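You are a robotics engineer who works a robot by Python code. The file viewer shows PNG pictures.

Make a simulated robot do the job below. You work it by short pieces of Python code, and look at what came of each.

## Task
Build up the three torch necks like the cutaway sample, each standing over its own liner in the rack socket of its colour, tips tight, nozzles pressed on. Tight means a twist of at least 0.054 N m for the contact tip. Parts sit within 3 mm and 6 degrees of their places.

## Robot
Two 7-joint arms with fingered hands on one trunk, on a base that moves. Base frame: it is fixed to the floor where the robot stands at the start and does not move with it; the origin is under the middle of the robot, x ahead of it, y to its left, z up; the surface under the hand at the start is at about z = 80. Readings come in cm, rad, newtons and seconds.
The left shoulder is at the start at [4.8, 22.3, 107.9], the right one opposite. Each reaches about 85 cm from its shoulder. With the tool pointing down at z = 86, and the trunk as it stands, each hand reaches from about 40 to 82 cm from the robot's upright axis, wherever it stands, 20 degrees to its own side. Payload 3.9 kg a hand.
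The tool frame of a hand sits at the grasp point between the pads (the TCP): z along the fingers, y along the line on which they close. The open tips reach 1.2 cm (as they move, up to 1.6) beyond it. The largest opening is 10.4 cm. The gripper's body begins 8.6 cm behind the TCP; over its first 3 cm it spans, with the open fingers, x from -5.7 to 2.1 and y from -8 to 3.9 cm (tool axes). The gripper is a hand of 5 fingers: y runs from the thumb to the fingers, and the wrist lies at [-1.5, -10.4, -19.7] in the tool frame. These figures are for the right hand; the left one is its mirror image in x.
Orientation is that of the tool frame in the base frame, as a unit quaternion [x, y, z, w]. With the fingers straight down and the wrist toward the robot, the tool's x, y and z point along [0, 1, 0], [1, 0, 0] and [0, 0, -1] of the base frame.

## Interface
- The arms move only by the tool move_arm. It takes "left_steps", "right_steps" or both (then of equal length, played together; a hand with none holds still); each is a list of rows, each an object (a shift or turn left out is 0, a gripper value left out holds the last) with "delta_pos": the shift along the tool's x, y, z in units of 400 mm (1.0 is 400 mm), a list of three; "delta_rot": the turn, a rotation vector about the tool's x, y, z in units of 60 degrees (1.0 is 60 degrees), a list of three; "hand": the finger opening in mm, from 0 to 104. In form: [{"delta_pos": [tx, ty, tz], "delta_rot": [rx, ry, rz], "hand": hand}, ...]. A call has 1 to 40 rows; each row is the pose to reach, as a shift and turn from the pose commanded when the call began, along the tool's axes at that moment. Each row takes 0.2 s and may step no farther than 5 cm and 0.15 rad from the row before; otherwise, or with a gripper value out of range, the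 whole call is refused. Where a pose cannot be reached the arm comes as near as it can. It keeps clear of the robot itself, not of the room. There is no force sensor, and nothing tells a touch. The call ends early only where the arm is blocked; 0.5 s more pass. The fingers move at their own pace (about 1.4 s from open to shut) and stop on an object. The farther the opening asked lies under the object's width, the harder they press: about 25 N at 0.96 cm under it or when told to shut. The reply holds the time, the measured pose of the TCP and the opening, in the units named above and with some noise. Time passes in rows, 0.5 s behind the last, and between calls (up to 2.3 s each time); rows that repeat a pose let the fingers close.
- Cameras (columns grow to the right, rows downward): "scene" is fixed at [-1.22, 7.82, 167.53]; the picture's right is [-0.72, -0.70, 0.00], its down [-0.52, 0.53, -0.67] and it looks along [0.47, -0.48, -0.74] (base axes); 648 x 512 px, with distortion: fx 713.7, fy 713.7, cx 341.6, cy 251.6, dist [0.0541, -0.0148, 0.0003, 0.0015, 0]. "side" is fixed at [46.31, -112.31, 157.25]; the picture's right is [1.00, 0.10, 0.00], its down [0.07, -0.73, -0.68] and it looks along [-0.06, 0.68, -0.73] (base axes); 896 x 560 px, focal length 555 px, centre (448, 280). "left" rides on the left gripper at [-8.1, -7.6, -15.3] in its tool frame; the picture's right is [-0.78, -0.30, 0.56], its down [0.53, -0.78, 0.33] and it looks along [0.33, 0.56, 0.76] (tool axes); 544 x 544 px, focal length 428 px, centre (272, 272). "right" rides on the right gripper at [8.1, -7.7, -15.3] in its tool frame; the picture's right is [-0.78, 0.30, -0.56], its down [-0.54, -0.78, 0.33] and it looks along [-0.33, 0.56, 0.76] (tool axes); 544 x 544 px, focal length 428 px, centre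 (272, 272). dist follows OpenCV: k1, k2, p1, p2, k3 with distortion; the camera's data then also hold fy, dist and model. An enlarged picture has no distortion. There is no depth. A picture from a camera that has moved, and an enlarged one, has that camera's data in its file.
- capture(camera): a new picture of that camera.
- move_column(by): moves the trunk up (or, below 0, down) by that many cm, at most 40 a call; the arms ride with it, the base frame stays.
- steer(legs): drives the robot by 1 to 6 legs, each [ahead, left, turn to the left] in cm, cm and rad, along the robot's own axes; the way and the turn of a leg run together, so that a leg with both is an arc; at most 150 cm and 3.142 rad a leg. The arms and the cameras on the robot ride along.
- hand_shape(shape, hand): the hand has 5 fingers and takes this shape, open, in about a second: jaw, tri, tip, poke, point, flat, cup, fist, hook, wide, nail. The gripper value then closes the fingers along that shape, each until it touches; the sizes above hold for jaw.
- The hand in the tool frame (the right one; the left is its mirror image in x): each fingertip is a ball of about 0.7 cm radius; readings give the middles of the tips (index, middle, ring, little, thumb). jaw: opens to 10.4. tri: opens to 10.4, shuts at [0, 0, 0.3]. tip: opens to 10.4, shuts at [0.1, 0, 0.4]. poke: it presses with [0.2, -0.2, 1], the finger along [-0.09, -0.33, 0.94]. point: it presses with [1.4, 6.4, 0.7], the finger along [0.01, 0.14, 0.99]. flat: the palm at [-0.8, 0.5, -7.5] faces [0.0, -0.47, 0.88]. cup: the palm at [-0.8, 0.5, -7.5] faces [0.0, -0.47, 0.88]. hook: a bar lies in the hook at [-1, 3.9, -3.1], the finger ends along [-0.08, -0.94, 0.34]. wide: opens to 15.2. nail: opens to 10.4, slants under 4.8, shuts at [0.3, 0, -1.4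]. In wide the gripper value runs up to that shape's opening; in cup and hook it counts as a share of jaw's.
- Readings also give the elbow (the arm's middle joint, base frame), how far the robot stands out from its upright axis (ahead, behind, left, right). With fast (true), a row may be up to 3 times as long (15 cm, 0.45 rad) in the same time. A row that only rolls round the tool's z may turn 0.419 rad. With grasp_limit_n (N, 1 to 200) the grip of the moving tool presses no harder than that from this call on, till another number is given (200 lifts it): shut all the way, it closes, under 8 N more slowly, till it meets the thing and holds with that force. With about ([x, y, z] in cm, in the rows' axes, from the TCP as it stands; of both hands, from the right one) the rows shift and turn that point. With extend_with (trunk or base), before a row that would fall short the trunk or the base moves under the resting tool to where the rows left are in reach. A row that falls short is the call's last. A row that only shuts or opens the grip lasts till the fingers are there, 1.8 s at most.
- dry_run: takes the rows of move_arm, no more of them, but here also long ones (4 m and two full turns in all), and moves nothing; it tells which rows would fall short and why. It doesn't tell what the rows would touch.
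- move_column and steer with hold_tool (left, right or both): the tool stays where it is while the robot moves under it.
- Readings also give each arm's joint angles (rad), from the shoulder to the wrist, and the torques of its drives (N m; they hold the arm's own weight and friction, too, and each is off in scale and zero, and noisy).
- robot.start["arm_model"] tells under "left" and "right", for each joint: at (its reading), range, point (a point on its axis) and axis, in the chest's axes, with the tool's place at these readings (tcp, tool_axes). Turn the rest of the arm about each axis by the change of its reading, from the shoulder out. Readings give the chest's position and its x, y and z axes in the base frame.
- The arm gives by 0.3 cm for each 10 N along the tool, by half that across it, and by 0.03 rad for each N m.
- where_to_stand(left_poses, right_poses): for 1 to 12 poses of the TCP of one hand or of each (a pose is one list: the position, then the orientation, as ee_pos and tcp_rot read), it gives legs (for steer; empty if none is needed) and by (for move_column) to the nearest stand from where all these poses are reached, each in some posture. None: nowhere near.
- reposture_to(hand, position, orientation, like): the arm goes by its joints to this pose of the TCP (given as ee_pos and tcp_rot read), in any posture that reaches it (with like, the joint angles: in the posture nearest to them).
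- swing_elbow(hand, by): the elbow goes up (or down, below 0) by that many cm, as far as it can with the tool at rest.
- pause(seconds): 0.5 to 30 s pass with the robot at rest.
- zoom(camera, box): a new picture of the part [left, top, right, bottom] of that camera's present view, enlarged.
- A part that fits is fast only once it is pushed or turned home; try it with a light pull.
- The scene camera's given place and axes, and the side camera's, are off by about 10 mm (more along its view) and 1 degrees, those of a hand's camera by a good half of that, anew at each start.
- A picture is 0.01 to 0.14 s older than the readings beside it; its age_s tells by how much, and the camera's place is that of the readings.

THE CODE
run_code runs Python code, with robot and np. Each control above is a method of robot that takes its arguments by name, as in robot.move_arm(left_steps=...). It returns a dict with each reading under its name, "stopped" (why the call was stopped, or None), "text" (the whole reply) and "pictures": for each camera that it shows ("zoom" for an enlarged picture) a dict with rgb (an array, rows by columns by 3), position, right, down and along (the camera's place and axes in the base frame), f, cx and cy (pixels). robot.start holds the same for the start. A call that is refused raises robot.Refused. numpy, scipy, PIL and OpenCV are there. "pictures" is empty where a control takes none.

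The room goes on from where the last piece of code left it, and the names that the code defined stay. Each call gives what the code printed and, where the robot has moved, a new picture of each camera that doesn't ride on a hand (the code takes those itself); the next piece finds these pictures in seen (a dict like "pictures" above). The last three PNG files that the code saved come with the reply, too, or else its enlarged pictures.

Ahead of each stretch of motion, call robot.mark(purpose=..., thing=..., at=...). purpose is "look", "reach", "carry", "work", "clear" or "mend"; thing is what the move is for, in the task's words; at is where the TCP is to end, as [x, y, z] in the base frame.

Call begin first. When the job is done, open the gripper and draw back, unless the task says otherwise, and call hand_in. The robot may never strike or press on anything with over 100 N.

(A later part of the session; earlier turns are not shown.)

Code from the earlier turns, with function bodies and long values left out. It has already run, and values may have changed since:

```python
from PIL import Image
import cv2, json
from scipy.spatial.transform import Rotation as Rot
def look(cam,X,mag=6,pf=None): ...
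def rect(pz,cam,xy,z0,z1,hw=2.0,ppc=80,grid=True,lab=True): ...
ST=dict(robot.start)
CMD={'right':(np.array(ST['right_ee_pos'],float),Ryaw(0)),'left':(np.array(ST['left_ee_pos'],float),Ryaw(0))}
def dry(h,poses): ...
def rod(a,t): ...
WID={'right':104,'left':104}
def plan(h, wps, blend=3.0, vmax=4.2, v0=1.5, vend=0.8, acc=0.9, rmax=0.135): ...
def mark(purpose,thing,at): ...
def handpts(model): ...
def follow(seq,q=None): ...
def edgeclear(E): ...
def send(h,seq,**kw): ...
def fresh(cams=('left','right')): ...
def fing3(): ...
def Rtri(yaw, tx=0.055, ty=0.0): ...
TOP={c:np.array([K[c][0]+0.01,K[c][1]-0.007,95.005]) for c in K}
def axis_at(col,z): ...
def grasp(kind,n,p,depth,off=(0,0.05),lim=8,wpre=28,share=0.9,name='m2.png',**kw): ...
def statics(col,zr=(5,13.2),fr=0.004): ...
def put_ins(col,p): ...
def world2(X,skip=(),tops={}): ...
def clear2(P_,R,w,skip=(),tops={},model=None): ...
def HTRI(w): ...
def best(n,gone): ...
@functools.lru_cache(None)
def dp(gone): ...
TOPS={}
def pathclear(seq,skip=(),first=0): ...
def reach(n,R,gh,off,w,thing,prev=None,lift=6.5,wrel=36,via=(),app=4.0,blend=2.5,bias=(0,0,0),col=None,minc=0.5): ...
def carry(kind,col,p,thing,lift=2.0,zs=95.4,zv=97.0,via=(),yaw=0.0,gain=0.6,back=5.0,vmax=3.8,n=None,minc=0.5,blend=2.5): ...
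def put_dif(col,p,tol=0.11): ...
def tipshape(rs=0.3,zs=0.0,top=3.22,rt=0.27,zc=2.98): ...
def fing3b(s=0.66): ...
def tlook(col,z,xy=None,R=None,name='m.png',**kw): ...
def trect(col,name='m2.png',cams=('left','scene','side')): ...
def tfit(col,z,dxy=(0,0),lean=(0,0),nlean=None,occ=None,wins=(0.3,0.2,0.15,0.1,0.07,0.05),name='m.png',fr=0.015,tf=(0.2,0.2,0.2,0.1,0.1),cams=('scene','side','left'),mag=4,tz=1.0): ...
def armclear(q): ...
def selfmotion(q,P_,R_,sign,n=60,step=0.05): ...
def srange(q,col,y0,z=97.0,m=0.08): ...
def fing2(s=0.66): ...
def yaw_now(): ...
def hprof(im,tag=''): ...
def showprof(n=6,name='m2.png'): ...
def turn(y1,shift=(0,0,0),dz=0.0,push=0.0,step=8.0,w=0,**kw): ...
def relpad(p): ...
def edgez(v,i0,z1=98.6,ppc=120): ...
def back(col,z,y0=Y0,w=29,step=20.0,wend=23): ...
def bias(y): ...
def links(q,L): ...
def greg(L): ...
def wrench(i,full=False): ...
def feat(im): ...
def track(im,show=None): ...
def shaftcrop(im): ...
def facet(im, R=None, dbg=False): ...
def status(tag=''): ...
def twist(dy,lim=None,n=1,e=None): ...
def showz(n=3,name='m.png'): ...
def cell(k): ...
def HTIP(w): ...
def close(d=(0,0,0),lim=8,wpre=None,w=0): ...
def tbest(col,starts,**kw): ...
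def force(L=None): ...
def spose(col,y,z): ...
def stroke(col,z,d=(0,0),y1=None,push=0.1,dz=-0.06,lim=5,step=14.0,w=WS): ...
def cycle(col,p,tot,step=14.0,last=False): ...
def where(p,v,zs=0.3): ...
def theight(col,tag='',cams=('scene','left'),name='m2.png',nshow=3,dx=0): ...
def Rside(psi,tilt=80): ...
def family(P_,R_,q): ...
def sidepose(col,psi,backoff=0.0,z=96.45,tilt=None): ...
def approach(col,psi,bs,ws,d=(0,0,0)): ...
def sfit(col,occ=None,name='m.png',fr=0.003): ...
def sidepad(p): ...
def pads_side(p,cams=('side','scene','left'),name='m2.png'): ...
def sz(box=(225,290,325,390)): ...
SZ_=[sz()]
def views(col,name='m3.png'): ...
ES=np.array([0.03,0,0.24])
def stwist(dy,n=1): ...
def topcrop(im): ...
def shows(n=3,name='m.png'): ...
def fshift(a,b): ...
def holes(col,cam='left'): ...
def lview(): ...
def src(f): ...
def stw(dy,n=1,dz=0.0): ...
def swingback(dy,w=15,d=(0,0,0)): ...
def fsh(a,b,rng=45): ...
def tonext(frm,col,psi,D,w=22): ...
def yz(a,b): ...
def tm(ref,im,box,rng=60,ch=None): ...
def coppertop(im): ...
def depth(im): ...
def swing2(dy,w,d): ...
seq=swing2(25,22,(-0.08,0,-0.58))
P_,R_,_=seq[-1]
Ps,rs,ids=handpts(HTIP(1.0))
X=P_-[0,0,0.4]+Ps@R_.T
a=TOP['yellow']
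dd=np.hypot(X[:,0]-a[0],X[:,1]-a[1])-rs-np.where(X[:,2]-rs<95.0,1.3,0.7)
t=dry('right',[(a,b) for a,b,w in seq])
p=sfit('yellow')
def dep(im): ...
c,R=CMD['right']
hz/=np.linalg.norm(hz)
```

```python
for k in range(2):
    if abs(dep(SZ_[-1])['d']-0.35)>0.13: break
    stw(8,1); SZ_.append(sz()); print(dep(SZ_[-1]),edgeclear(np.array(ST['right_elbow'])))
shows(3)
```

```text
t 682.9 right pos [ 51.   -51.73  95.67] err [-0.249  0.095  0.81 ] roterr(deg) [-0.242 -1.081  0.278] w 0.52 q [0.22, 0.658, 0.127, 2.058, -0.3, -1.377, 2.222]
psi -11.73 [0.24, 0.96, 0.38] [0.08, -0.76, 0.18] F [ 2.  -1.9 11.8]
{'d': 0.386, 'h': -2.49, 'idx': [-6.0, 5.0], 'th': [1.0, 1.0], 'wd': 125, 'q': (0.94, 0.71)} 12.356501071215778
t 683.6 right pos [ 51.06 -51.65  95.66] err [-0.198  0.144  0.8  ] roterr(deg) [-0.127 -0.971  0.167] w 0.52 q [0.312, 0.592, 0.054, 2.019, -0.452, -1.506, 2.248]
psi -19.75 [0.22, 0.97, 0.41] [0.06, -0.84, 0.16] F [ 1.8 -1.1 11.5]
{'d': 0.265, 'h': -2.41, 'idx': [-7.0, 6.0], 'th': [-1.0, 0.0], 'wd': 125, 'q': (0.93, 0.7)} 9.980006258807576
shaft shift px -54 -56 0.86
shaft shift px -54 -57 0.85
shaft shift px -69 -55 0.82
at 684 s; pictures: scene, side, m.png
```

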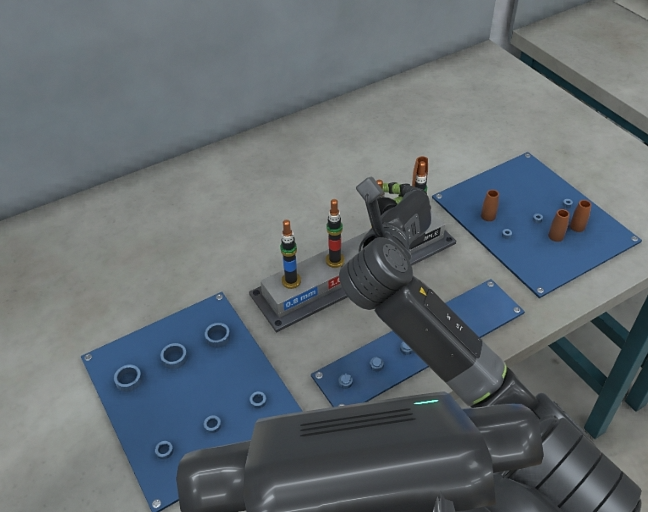

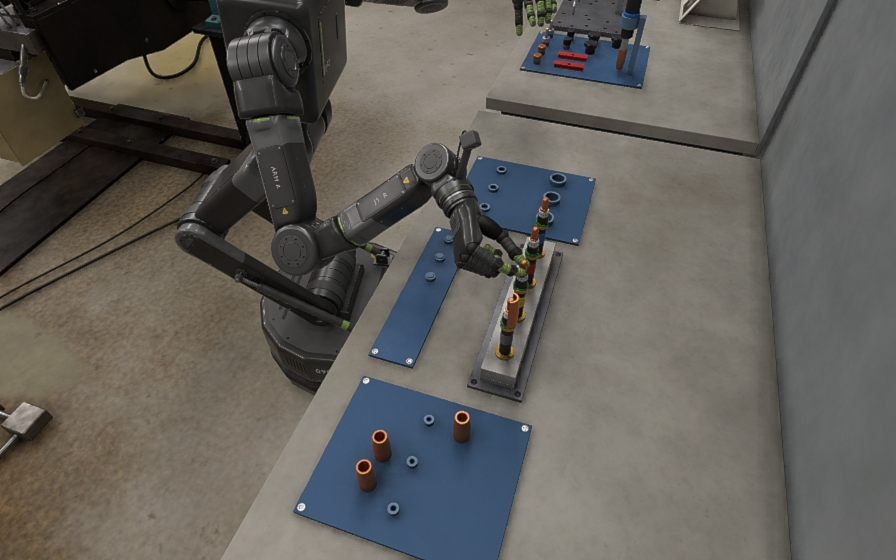

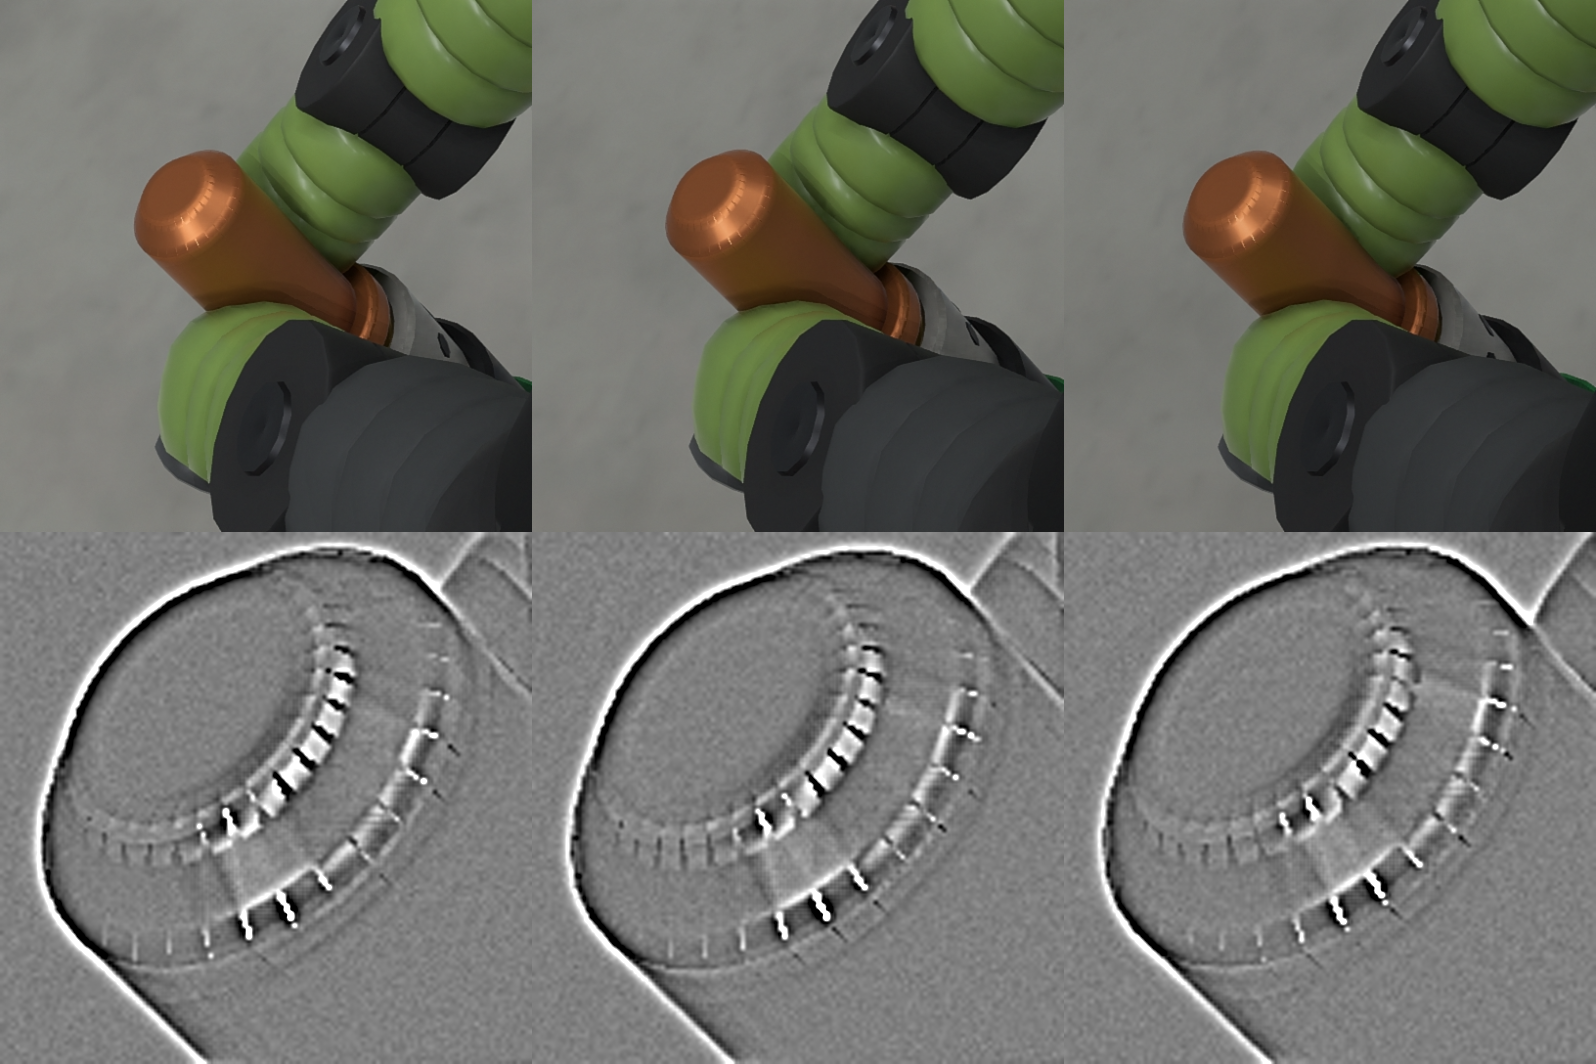

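```python
p=sfit('yellow'); d=pads_side(p)
```

```text
tip C [ 51.312 -51.938  94.263] lean(deg) [ 0.07 -0.19] yaw 0.0 sd [0.014 0.019 0.008 0.006 0.007]
neck C [ 51.279 -51.872  82.007] lean(deg) [ 0.13 -0.25] yaw 0.0 sd [0. 0.]
    ri0:60/80 ri1:7/192 ri2:2/53 ri3:17/51 ri4:15/51 ri5:61/72 sc0:36/81 sc1:78/252 sc2:24/85 sc3:0/70 sc4:26/59 sc5:25/72 si0:61/91 si1:154/239 si2:72/103 si3:43/95 si4:46/52 si5:51/84 le0:41/57 le1:205/253 le2:84/108 le3:71/107 le4:31/56 le5:24/44 {'left': [-0.13, 0.03, 0.19], 'right': [0.35, -0.15, 0.03]} sd [0.012 0.073 0.021 0.041 0.059 0.066]
axis at pads [-0.55 -0.  ] axis [ 0.934 -0.001 -0.357] base depth 0.55 true-cmd [-0.02 -0.12  0.72]
neck top pushed [ 0.003 -0.002  0.002] tip in neck [ 0.005 -0.011] h 94.262 rel lean [-0.1  0.1]
shaft minus pad middle: ahead -0.013 across 0.040 height 1.48 pads [0.12 0.96 0.42] [ 0.1  -0.86  0.03] [{'right': 0.5, 'side': 0.72, 'scene': 0.67}, {'right': 0.64, 'side': 0.82, 'scene': 0.11, 'left': 0.61}]
at 684 s; pictures: m.png, m2.png
```

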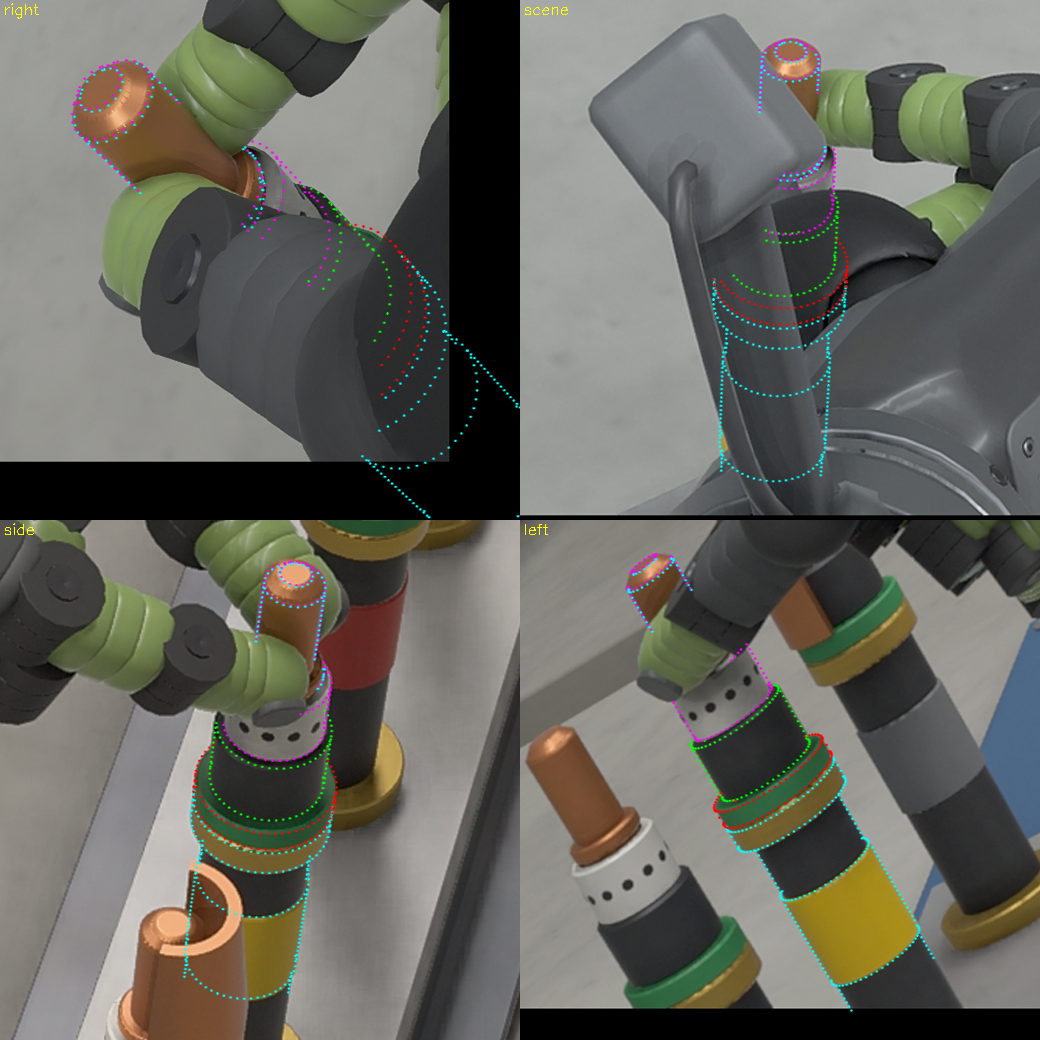

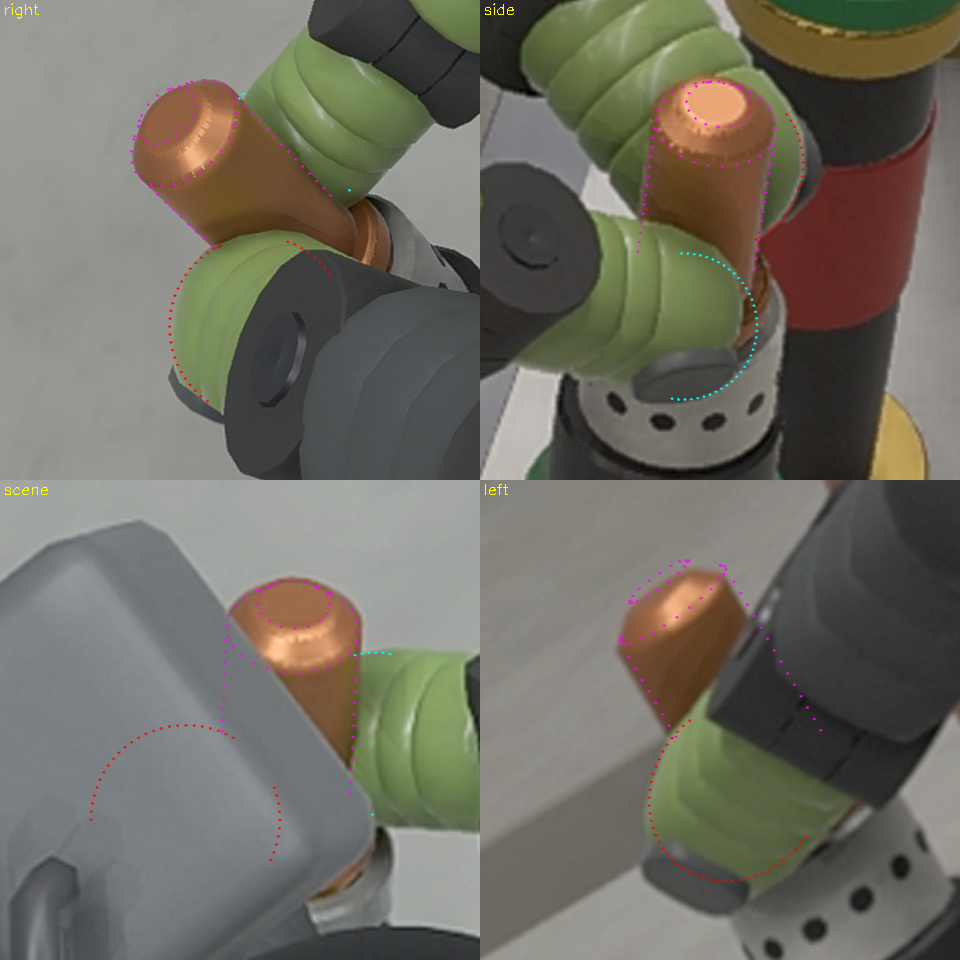

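```python
def tonext2(frm,col,psi,D,up,w=22):
    c0,R=CMD['right']; c=c0+[0,0,up]; z_=R[:,2]; D=np.array(D,float)
    P1,R1=sidepose(col,psi,4.0); P3,R3=sidepose(col,psi,0.0)
    pre=[(c,R,0),(c,R,20)]
    sv=WID['right']; WID['right']=20; CMD['right']=(c,R)
    seq=plan('right',[(c-4.0*z_,R,22),(P1+D,R1,w+2),(P3+D,R3,w)],blend=2.0,v0=1.0,vend=0.6); WID['right']=sv; CMD['right']=(c0,R)
    seq=pre+seq
    print([clear2(P_,R_,0,(),TOPS,HTIP(max(w_,20)/10))[0] for i,(P_,R_,w_) in enumerate(seq)])
    print([clear2(P_,R_,0,(col,frm),TOPS,HTIP(max(w_,20)/10+0.5))[0] for i,(P_,R_,w_) in enumerate(seq)][-3:],clear2(seq[-1][0],seq[-1][1],0,(col,),TOPS,HTIP(w/10+0.5))[0])
    t=dry('right',[(a,b) for a,b,w_ in seq]); assert 'fall short' not in t,t
    fl=follow(seq); print(fl[-1][0].round(2),min(edgeclear(E) for q,E in fl))
    return seq
DF=np.array([51.19,-51.935,95.96])-sidepose('yellow',12)[0]; print(DF)
seq=tonext2('yellow','red',16,DF+[0.02,0.02,0],1.05)
for s_ in seq: print(s_[0].round(2),round(s_[2]))
```

```text
[ 0.144  0.058 -0.536]
[(0.09, 'yellow', 9), (0.09, 'yellow', 9), (0.45, 'yellow', 0), (1.51, 'yellow', 0), (1.99, 'yellow', 0), (1.93, 'yellow', 0), (2.0, 'yellow', 0), (2.35, 'yellow', 0), (2.32, 'yellow', 1), (2.21, 'yellow', 1), (1.06, 'red', 9), (0.33, 'red', 9), (0.14, 'red', 9)]
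[(5.38, 'blue', 9), (4.47, 'blue', 9), (4.15, 'blue', 9)] (1.42, 'yellow', 2)
[ 0.09  0.77  0.2   2.11  0.14 -1.05  2.01] 9.804123793343061
[ 51.26 -51.79  95.91] 0
[ 51.26 -51.79  95.91] 20
[ 50.5  -51.52  96.24] 20
[ 48.89 -50.84  96.94] 21
[ 48.23 -49.81  97.32] 22
[ 48.26 -48.96  97.42] 23
[ 48.54 -47.97  97.43] 23
[ 48.84 -46.98  97.44] 23
[ 49.24 -46.09  97.39] 24
[ 49.67 -45.53  97.27] 24
[ 51.32 -44.61  96.64] 23
[ 52.48 -44.28  96.16] 22
[ 52.94 -44.14  95.96] 22
at 684 s; pictures: scene, side
```

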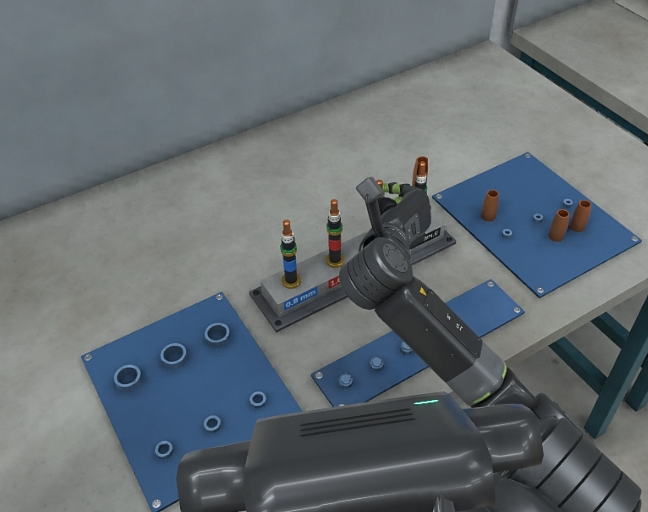

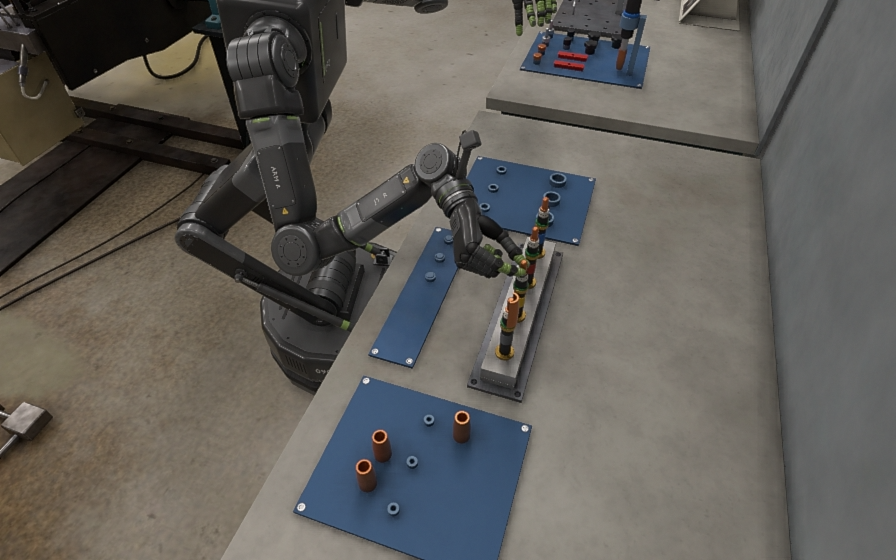

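```python
c,R=CMD['right']; hz=R[:,2].copy(); hz[2]=0; hz/=np.linalg.norm(hz)
send('right',[(c+[0,0,-0.7]+0.1*hz,R,0)]); fresh(); SZ_.append(sz()); print(force().round(1),dep(SZ_[-1]),ST['right_fingertips'][0],ST['right_fingertips'][4])
if dep(SZ_[-1])['d']>0.22:
    stw(5,1); SZ_.append(sz()); print(dep(SZ_[-1]),edgeclear(np.array(ST['right_elbow'])))
shows(3)
```

```text
t 684.3 right pos [ 50.86 -51.59  95.52] err [-0.492  0.238  1.36 ] roterr(deg) [-0.449 -1.333  0.135] w 0.51 q [0.302, 0.588, 0.056, 2.014, -0.464, -1.491, 2.258]
[-0.2 -1.2 19.2] {'d': 0.206, 'h': -2.26, 'idx': [-9.0, 7.0], 'th': [-16.0, -8.0], 'wd': 126, 'q': (0.92, 0.58)} [0.22, 0.97, 0.41] [0.33, -0.88, 0.2]
shaft shift px -54 -57 0.85
shaft shift px -69 -55 0.82
shaft shift px -92 -65 0.82
at 684 s; pictures: scene, side, m.png
```

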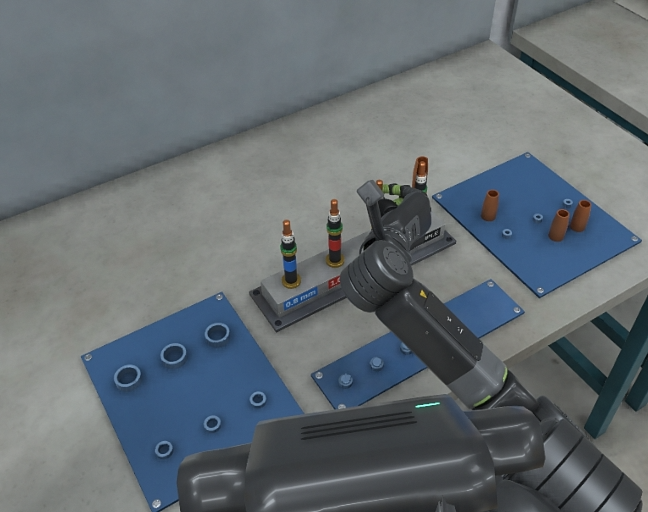

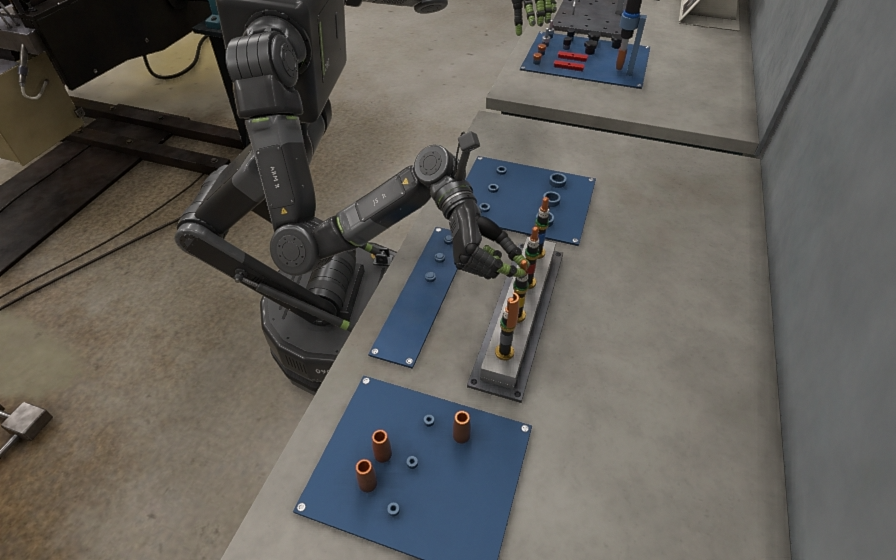

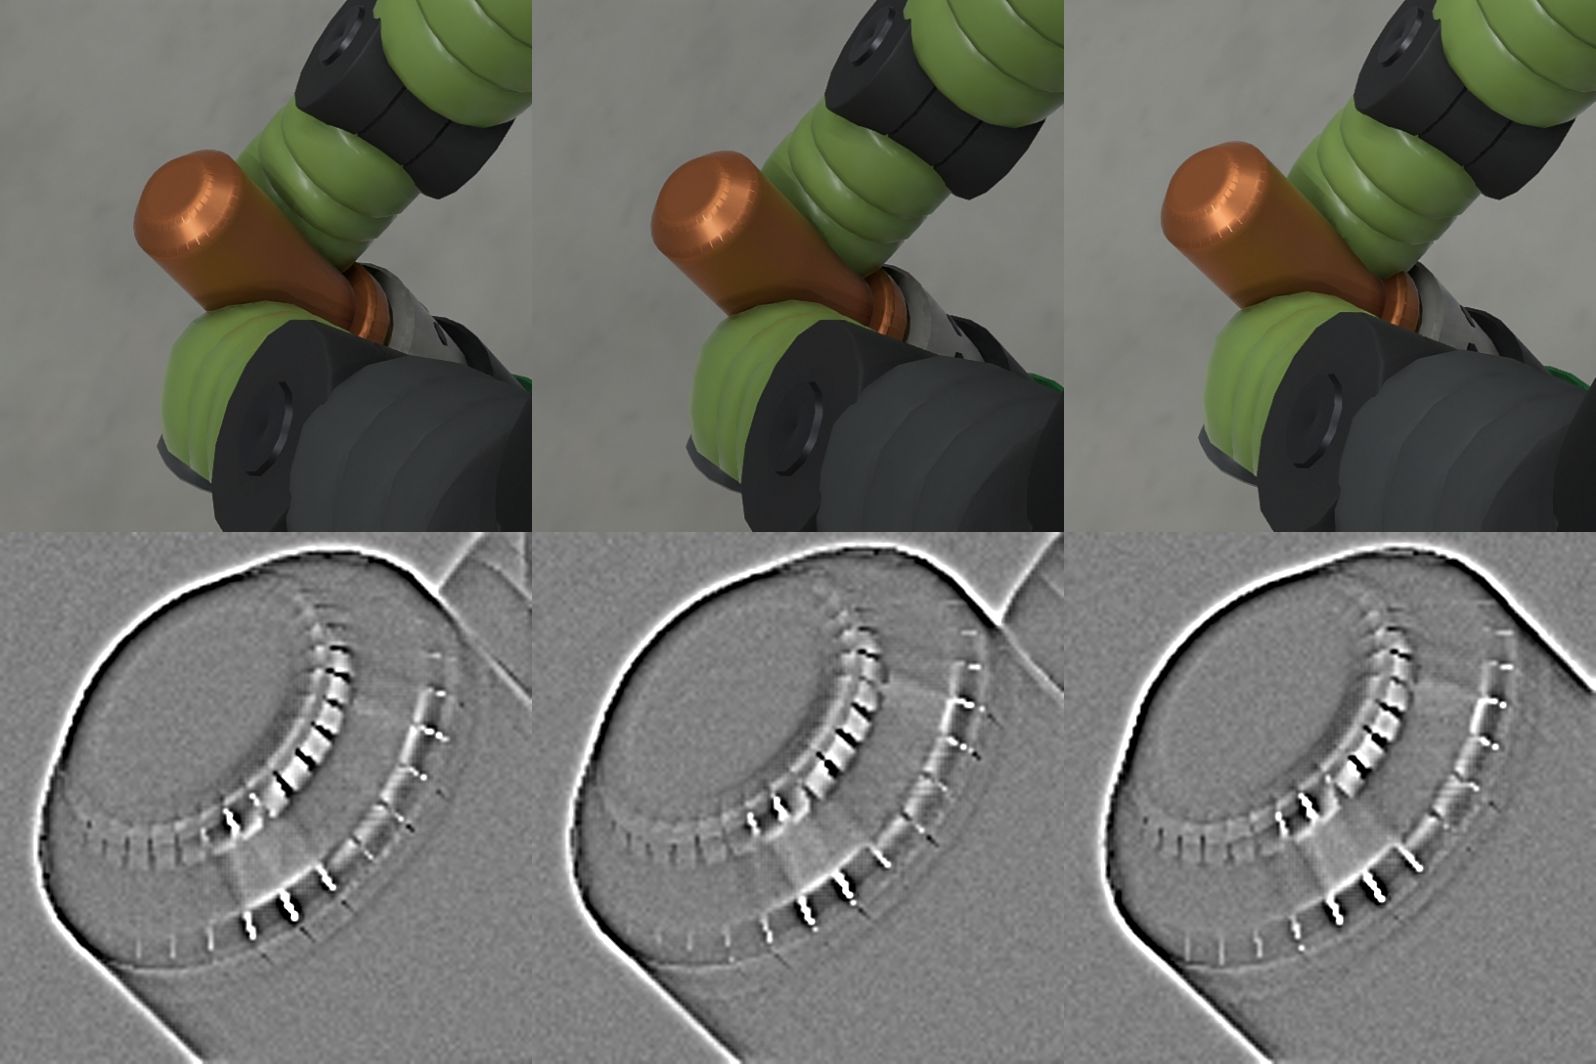

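```python
c,R=CMD['right']; hz=R[:,2].copy(); hz[2]=0; hz/=np.linalg.norm(hz)
seq=tonext2('yellow','red',16,DF+[0.04,0.02,0],1.6)
seq[0]=(seq[0][0]-0.2*hz,R,0); seq[1]=(seq[0][0],R,20); seq[2]=(seq[2][0]-0.2*hz,seq[2][1],seq[2][2])
mark('reach','contact tip',seq[-1][0])
send('right',seq); fresh(); print(ST['right_elbow'])
p=sfit('red'); d=pads_side(p)
```

```text
[(-0.02, 'yellow', 9), (-0.02, 'yellow', 9), (0.3, 'yellow', 9), (1.43, 'yellow', 0), (1.9, 'yellow', 0), (1.85, 'yellow', 0), (1.94, 'yellow', 0), (2.31, 'yellow', 0), (2.29, 'yellow', 1), (2.19, 'yellow', 1), (1.05, 'red', 9), (0.33, 'red', 9), (0.14, 'red', 9)]
[(5.37, 'blue', 9), (4.47, 'blue', 9), (4.15, 'blue', 9)] (1.42, 'yellow', 2)
[ 0.1   0.77  0.2   2.11  0.14 -1.04  2.01] 9.851913362113807
t 688.0 right pos [ 52.68 -44.14  95.93] err [-0.284  0.002 -0.03 ] roterr(deg) [ 0.206 -0.25  -0.22 ] w 2.27 q [0.087, 0.766, 0.204, 2.133, 0.126, -1.061, 2.026]
[5.38, -45.34, 87.7]
tip C [ 53.027 -44.164  94.283] lean(deg) [ 0.26 -0.37] yaw 0.0 sd [0.013 0.014 0.009 0.006 0.006]
neck C [ 53.007 -44.081  82.007] lean(deg) [ 0.12 -0.35] yaw 0.0 sd [0. 0.]
    ri0:81/111 ri1:20/226 ri2:6/76 ri3:41/109 ri4:81/105 ri5:86/101 sc0:77/106 sc1:203/239 sc2:49/59 sc3:10/33 sc4:16/48 sc5:62/94 si0:50/102 si1:174/250 si2:68/84 si3:36/42 si4:16/41 si5:51/91 le0:48/78 le1:210/257 le2:91/110 le3:85/109 le4:55/72 le5:29/62 {'left': [-0.07, 0.03, 0.11], 'right': [0.26, -0.08, -0.13]} sd [0.015 0.071 0.023 0.044 0.016 0.05 ]
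axis at pads [-0.73 -0.03] axis [ 0.93   0.005 -0.367] base depth 0.61 true-cmd [ 0.07 -0.06 -0.06]
neck top pushed [-0.    -0.024  0.002] tip in neck [-0.005 -0.008] h 94.281 rel lean [ 0.1 -0. ]
shaft minus pad middle: ahead -0.110 across 0.020 height 1.61 pads [-0.1   1.95  0.43] [-0.03 -1.81  0.22] [{'right': 0.74, 'side': 0.6, 'scene': 0.73, 'left': 0.67}, {'right': 0.78, 'side': 0.71, 'scene': 0.75, 'left': 0.36}]
at 688 s; pictures: scene, side, m.png, m2.png
```

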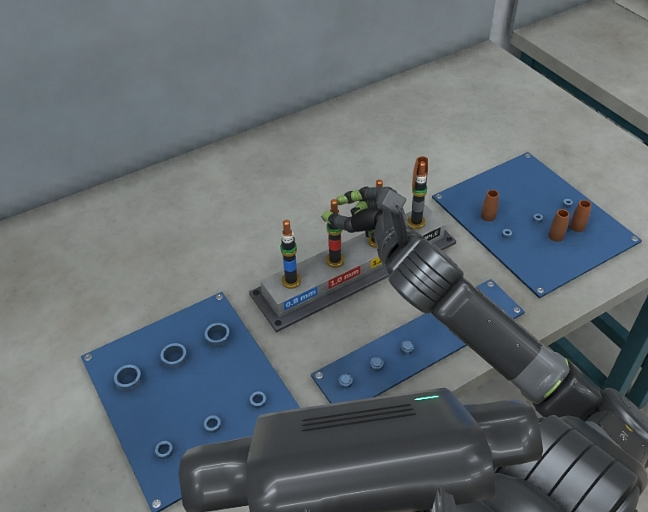

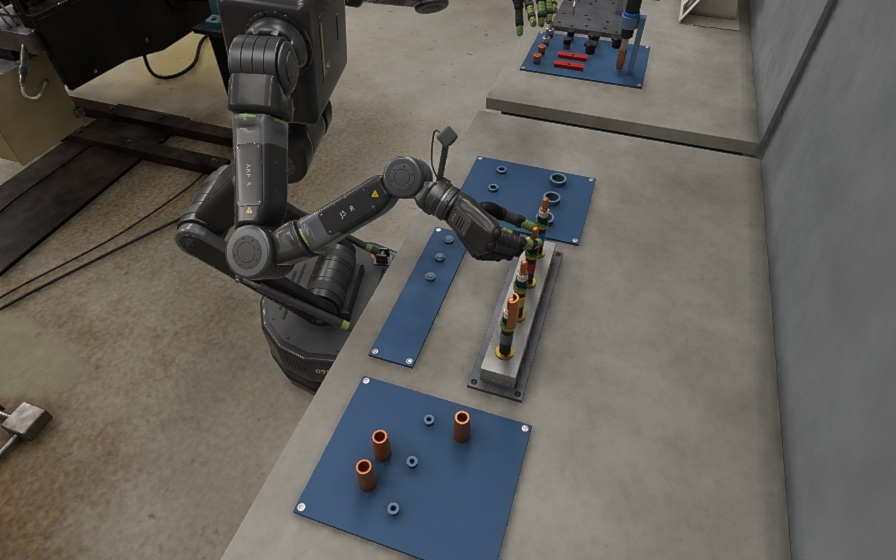

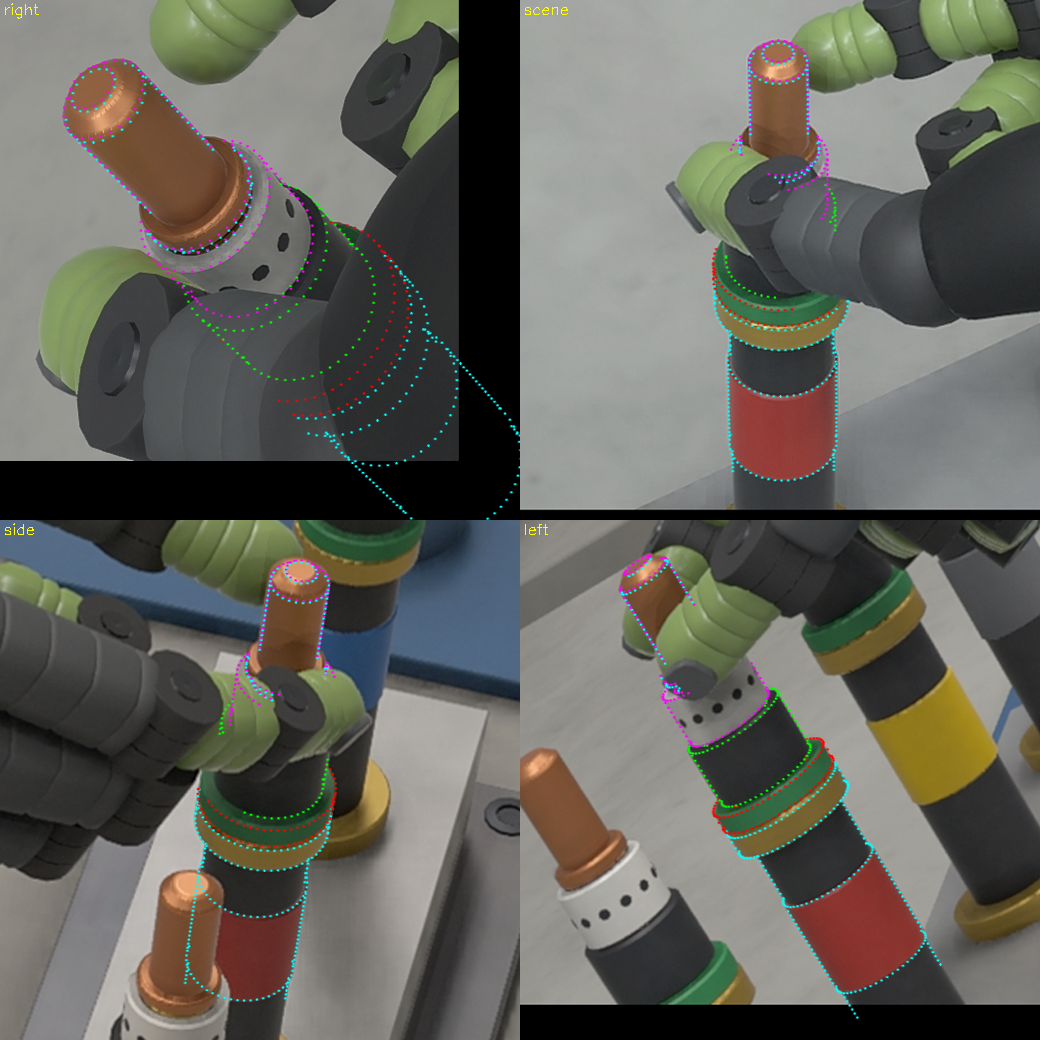

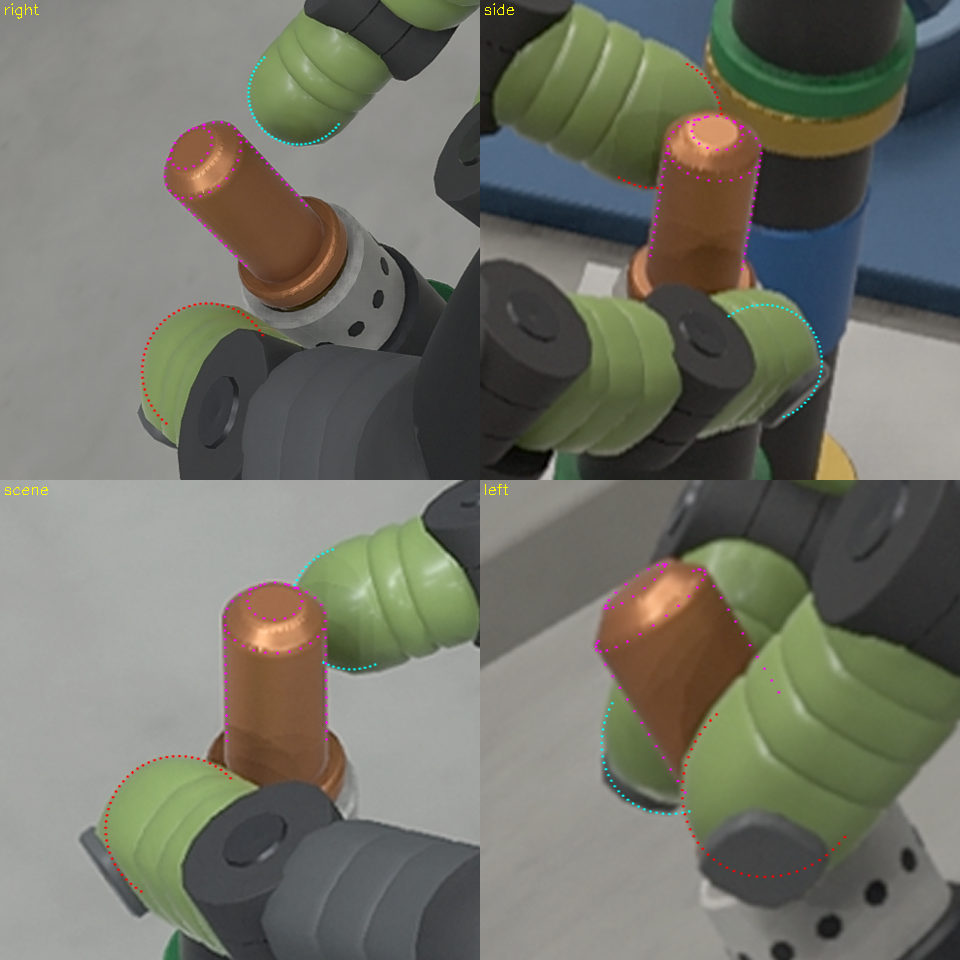

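```python
def flange(d):
    c,R=CMD['right']; hz=R[:,2].copy(); hz[2]=0; hz/=np.linalg.norm(hz); c=c+d[0]*hz+d[1]*R[:,1]+[0,0,d[2]]
    mark('work','contact tip',c+[0,0,-1.2])
    send('right',[(c,R,18),(c,R,0),(c+[0,0,-0.6]+0.08*hz,R,0),(c+[0,0,-1.2]+0.18*hz,R,0)],grasp_limit_n=25); fresh()
    SZ_.append(sz()); Rt_=Rot.from_quat(ST['right_tcp_rot']).as_matrix()
    print('psi',round(np.degrees(np.arctan2(Rt_[1,2],Rt_[0,2])),2),force().round(1),dep(SZ_[-1]),ST['right_fingertips'][0],ST['right_fingertips'][4])
flange((0.04,0,-0.02))
for k in range(2):
    if not 0.25<dep(SZ_[-1])['d']<0.52: break
    stw(8,1); SZ_.append(sz()); print(dep(SZ_[-1]),edgeclear(np.array(ST['right_elbow'])))
shows(3)
```

```text
t 690.4 right pos [ 53.34 -44.04  95.23] err [0.164 0.042 0.49 ] roterr(deg) [-0.065 -0.609 -0.15 ] w 0.55 q [0.094, 0.745, 0.19, 2.11, 0.098, -1.031, 2.025]
psi 15.76 [7.5 0.8 7.7] {'d': 1.962, 'h': -2.95, 'idx': [-11.0, 51.0], 'th': [-1.0, -60.0], 'wd': 134, 'q': (0.22, 0.42)} [0.14, 0.19, 0.23] [0.3, -0.09, -0.02]
shaft shift px -69 -55 0.82
shaft shift px -92 -65 0.82
shaft shift px 71 -113 0.72
at 690 s; pictures: scene, side, m.png
```

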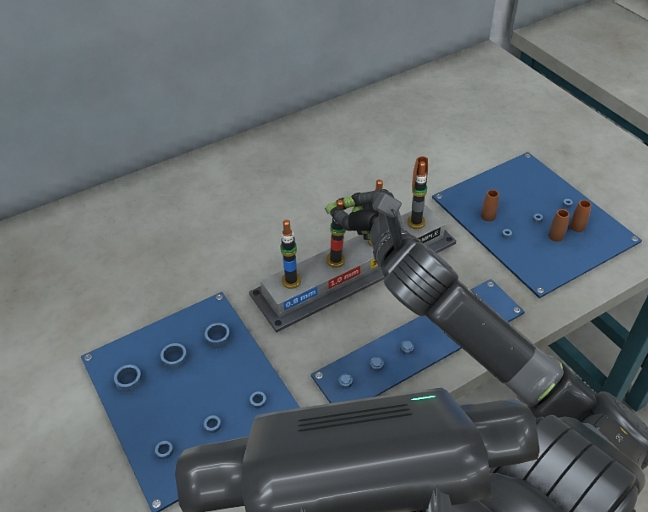

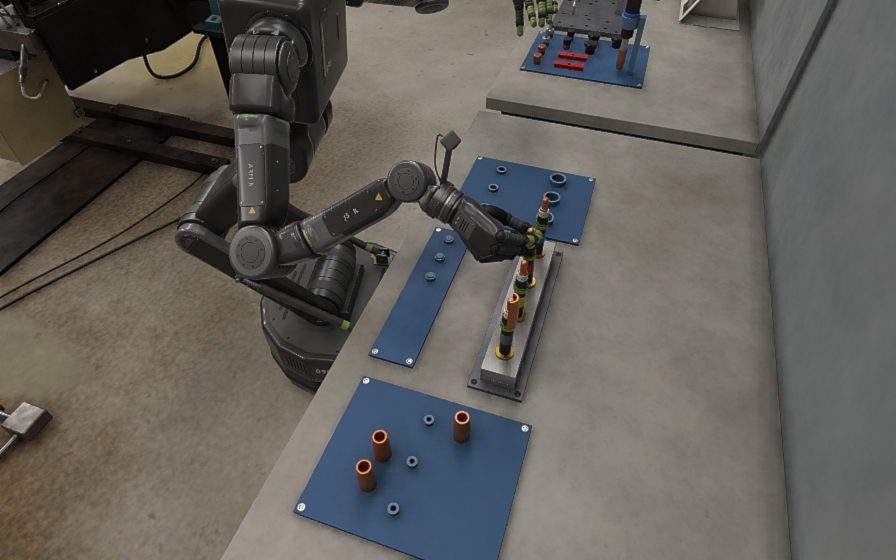

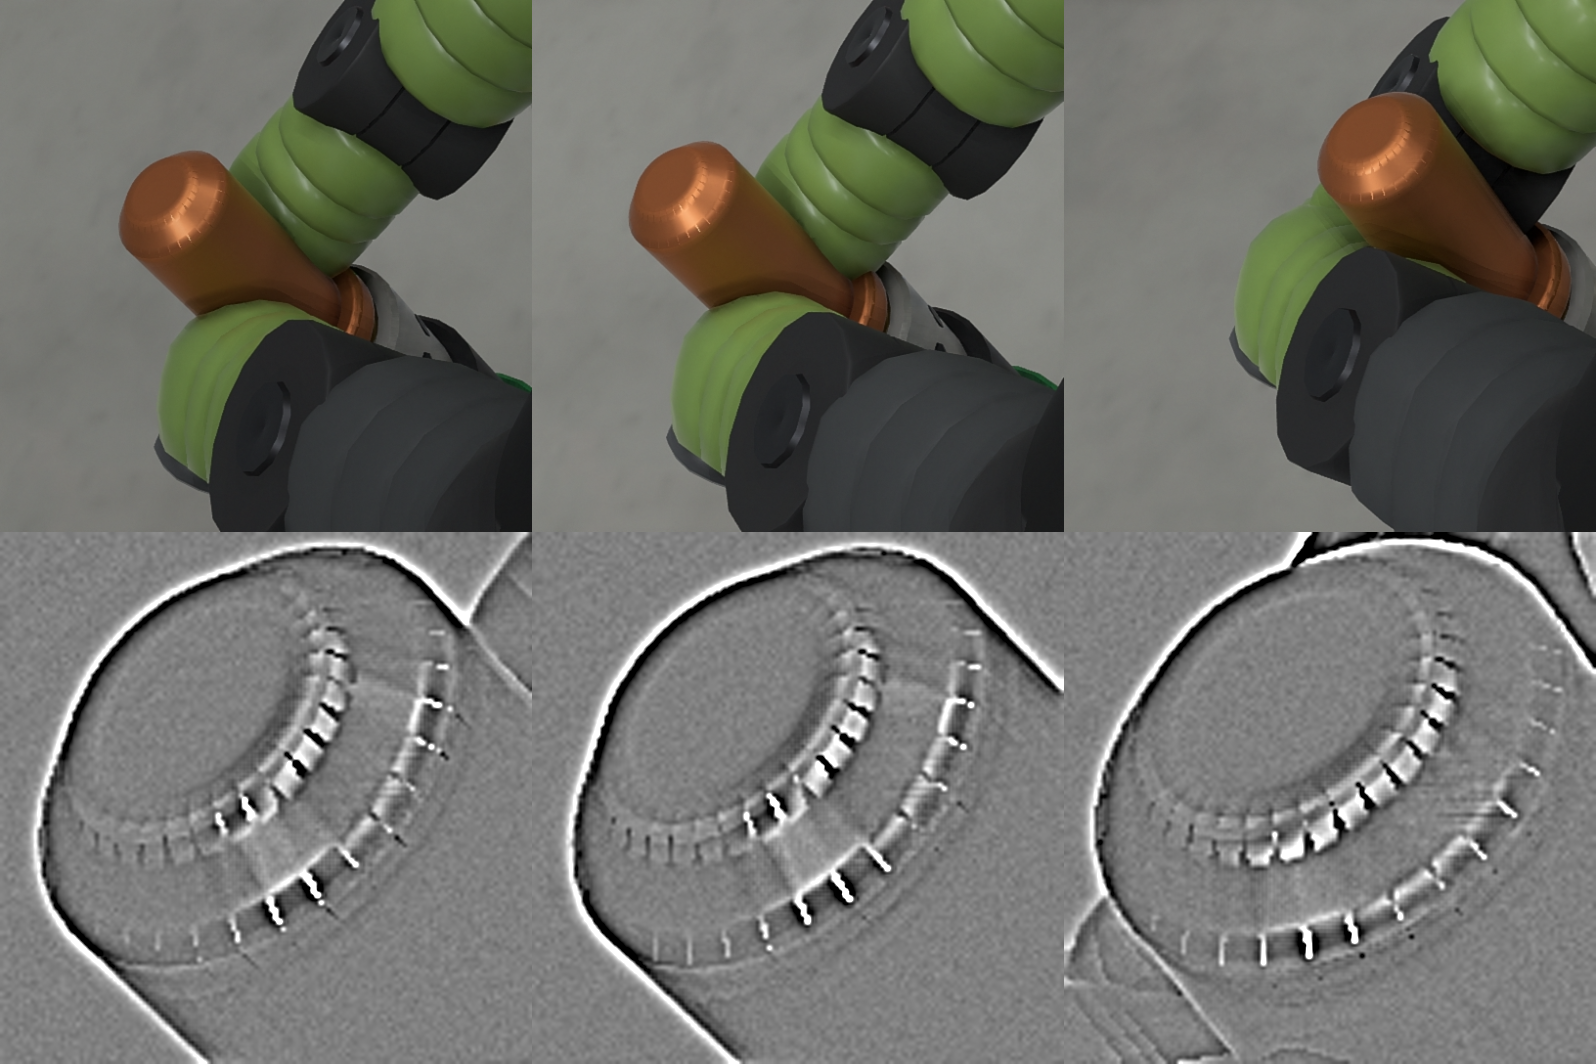

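```python
c,R=CMD['right']; hz=R[:,2].copy(); hz[2]=0; hz/=np.linalg.norm(hz); c2=c+[0,0,1.18]-0.30*hz
mark('mend','contact tip',c2)
send('right',[(c+[0,0,0.6]-0.1*hz,R,22),(c2,R,22),(c2,R,22)]); fresh(); print(force().round(1))
p=sfit('red'); d=pads_side(p)
```

```text
t 691.7 right pos [ 52.69 -44.2   95.96] err [-0.197 -0.036  0.04 ] roterr(deg) [ 0.162 -0.16  -0.369] w 2.28 q [0.091, 0.759, 0.208, 2.135, 0.126, -1.065, 2.018]
[-1.   0.7  0.3]
tip C [ 53.028 -44.154  94.263] lean(deg) [-0.06 -0.17] yaw -0.0 sd [0.012 0.015 0.009 0.005 0.006]
neck C [ 53.007 -44.081  82.007] lean(deg) [ 0.05 -0.36] yaw -0.0 sd [0. 0.]
    ri0:67/110 ri1:16/226 ri2:1/75 ri3:31/109 ri4:54/106 ri5:71/103 sc0:60/104 sc1:210/245 sc2:40/66 sc3:7/36 sc4:20/48 sc5:53/95 si0:60/106 si1:173/253 si2:62/88 si3:22/41 si4:17/50 si5:52/96 le0:41/74 le1:211/256 le2:77/110 le3:90/109 le4:40/71 le5:36/64 {'left': [-0.08, 0.0, 0.1], 'right': [-0.18, 0.07, 0.29]} sd [0.015 0.071 0.023 0.051 0.02  0.058]
axis at pads [0.47 0.28] axis [ 0.928  0.001 -0.373] base depth 1.17 true-cmd [-0.37  0.15  0.36]
neck top pushed [-0.016 -0.028  0.002] tip in neck [0.011 0.005] h 94.261 rel lean [-0.1  0.2]
shaft minus pad middle: ahead -0.146 across -0.083 height 1.57 pads [-0.1   1.99  0.47] [-0.09 -1.67  0.39] [{'right': 0.69, 'side': 0.6, 'scene': 0.74, 'left': 0.6}, {'right': 0.71, 'side': 0.31, 'scene': 0.6, 'left': 0.51}]
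at 692 s; pictures: scene, side, m.png, m2.png
```

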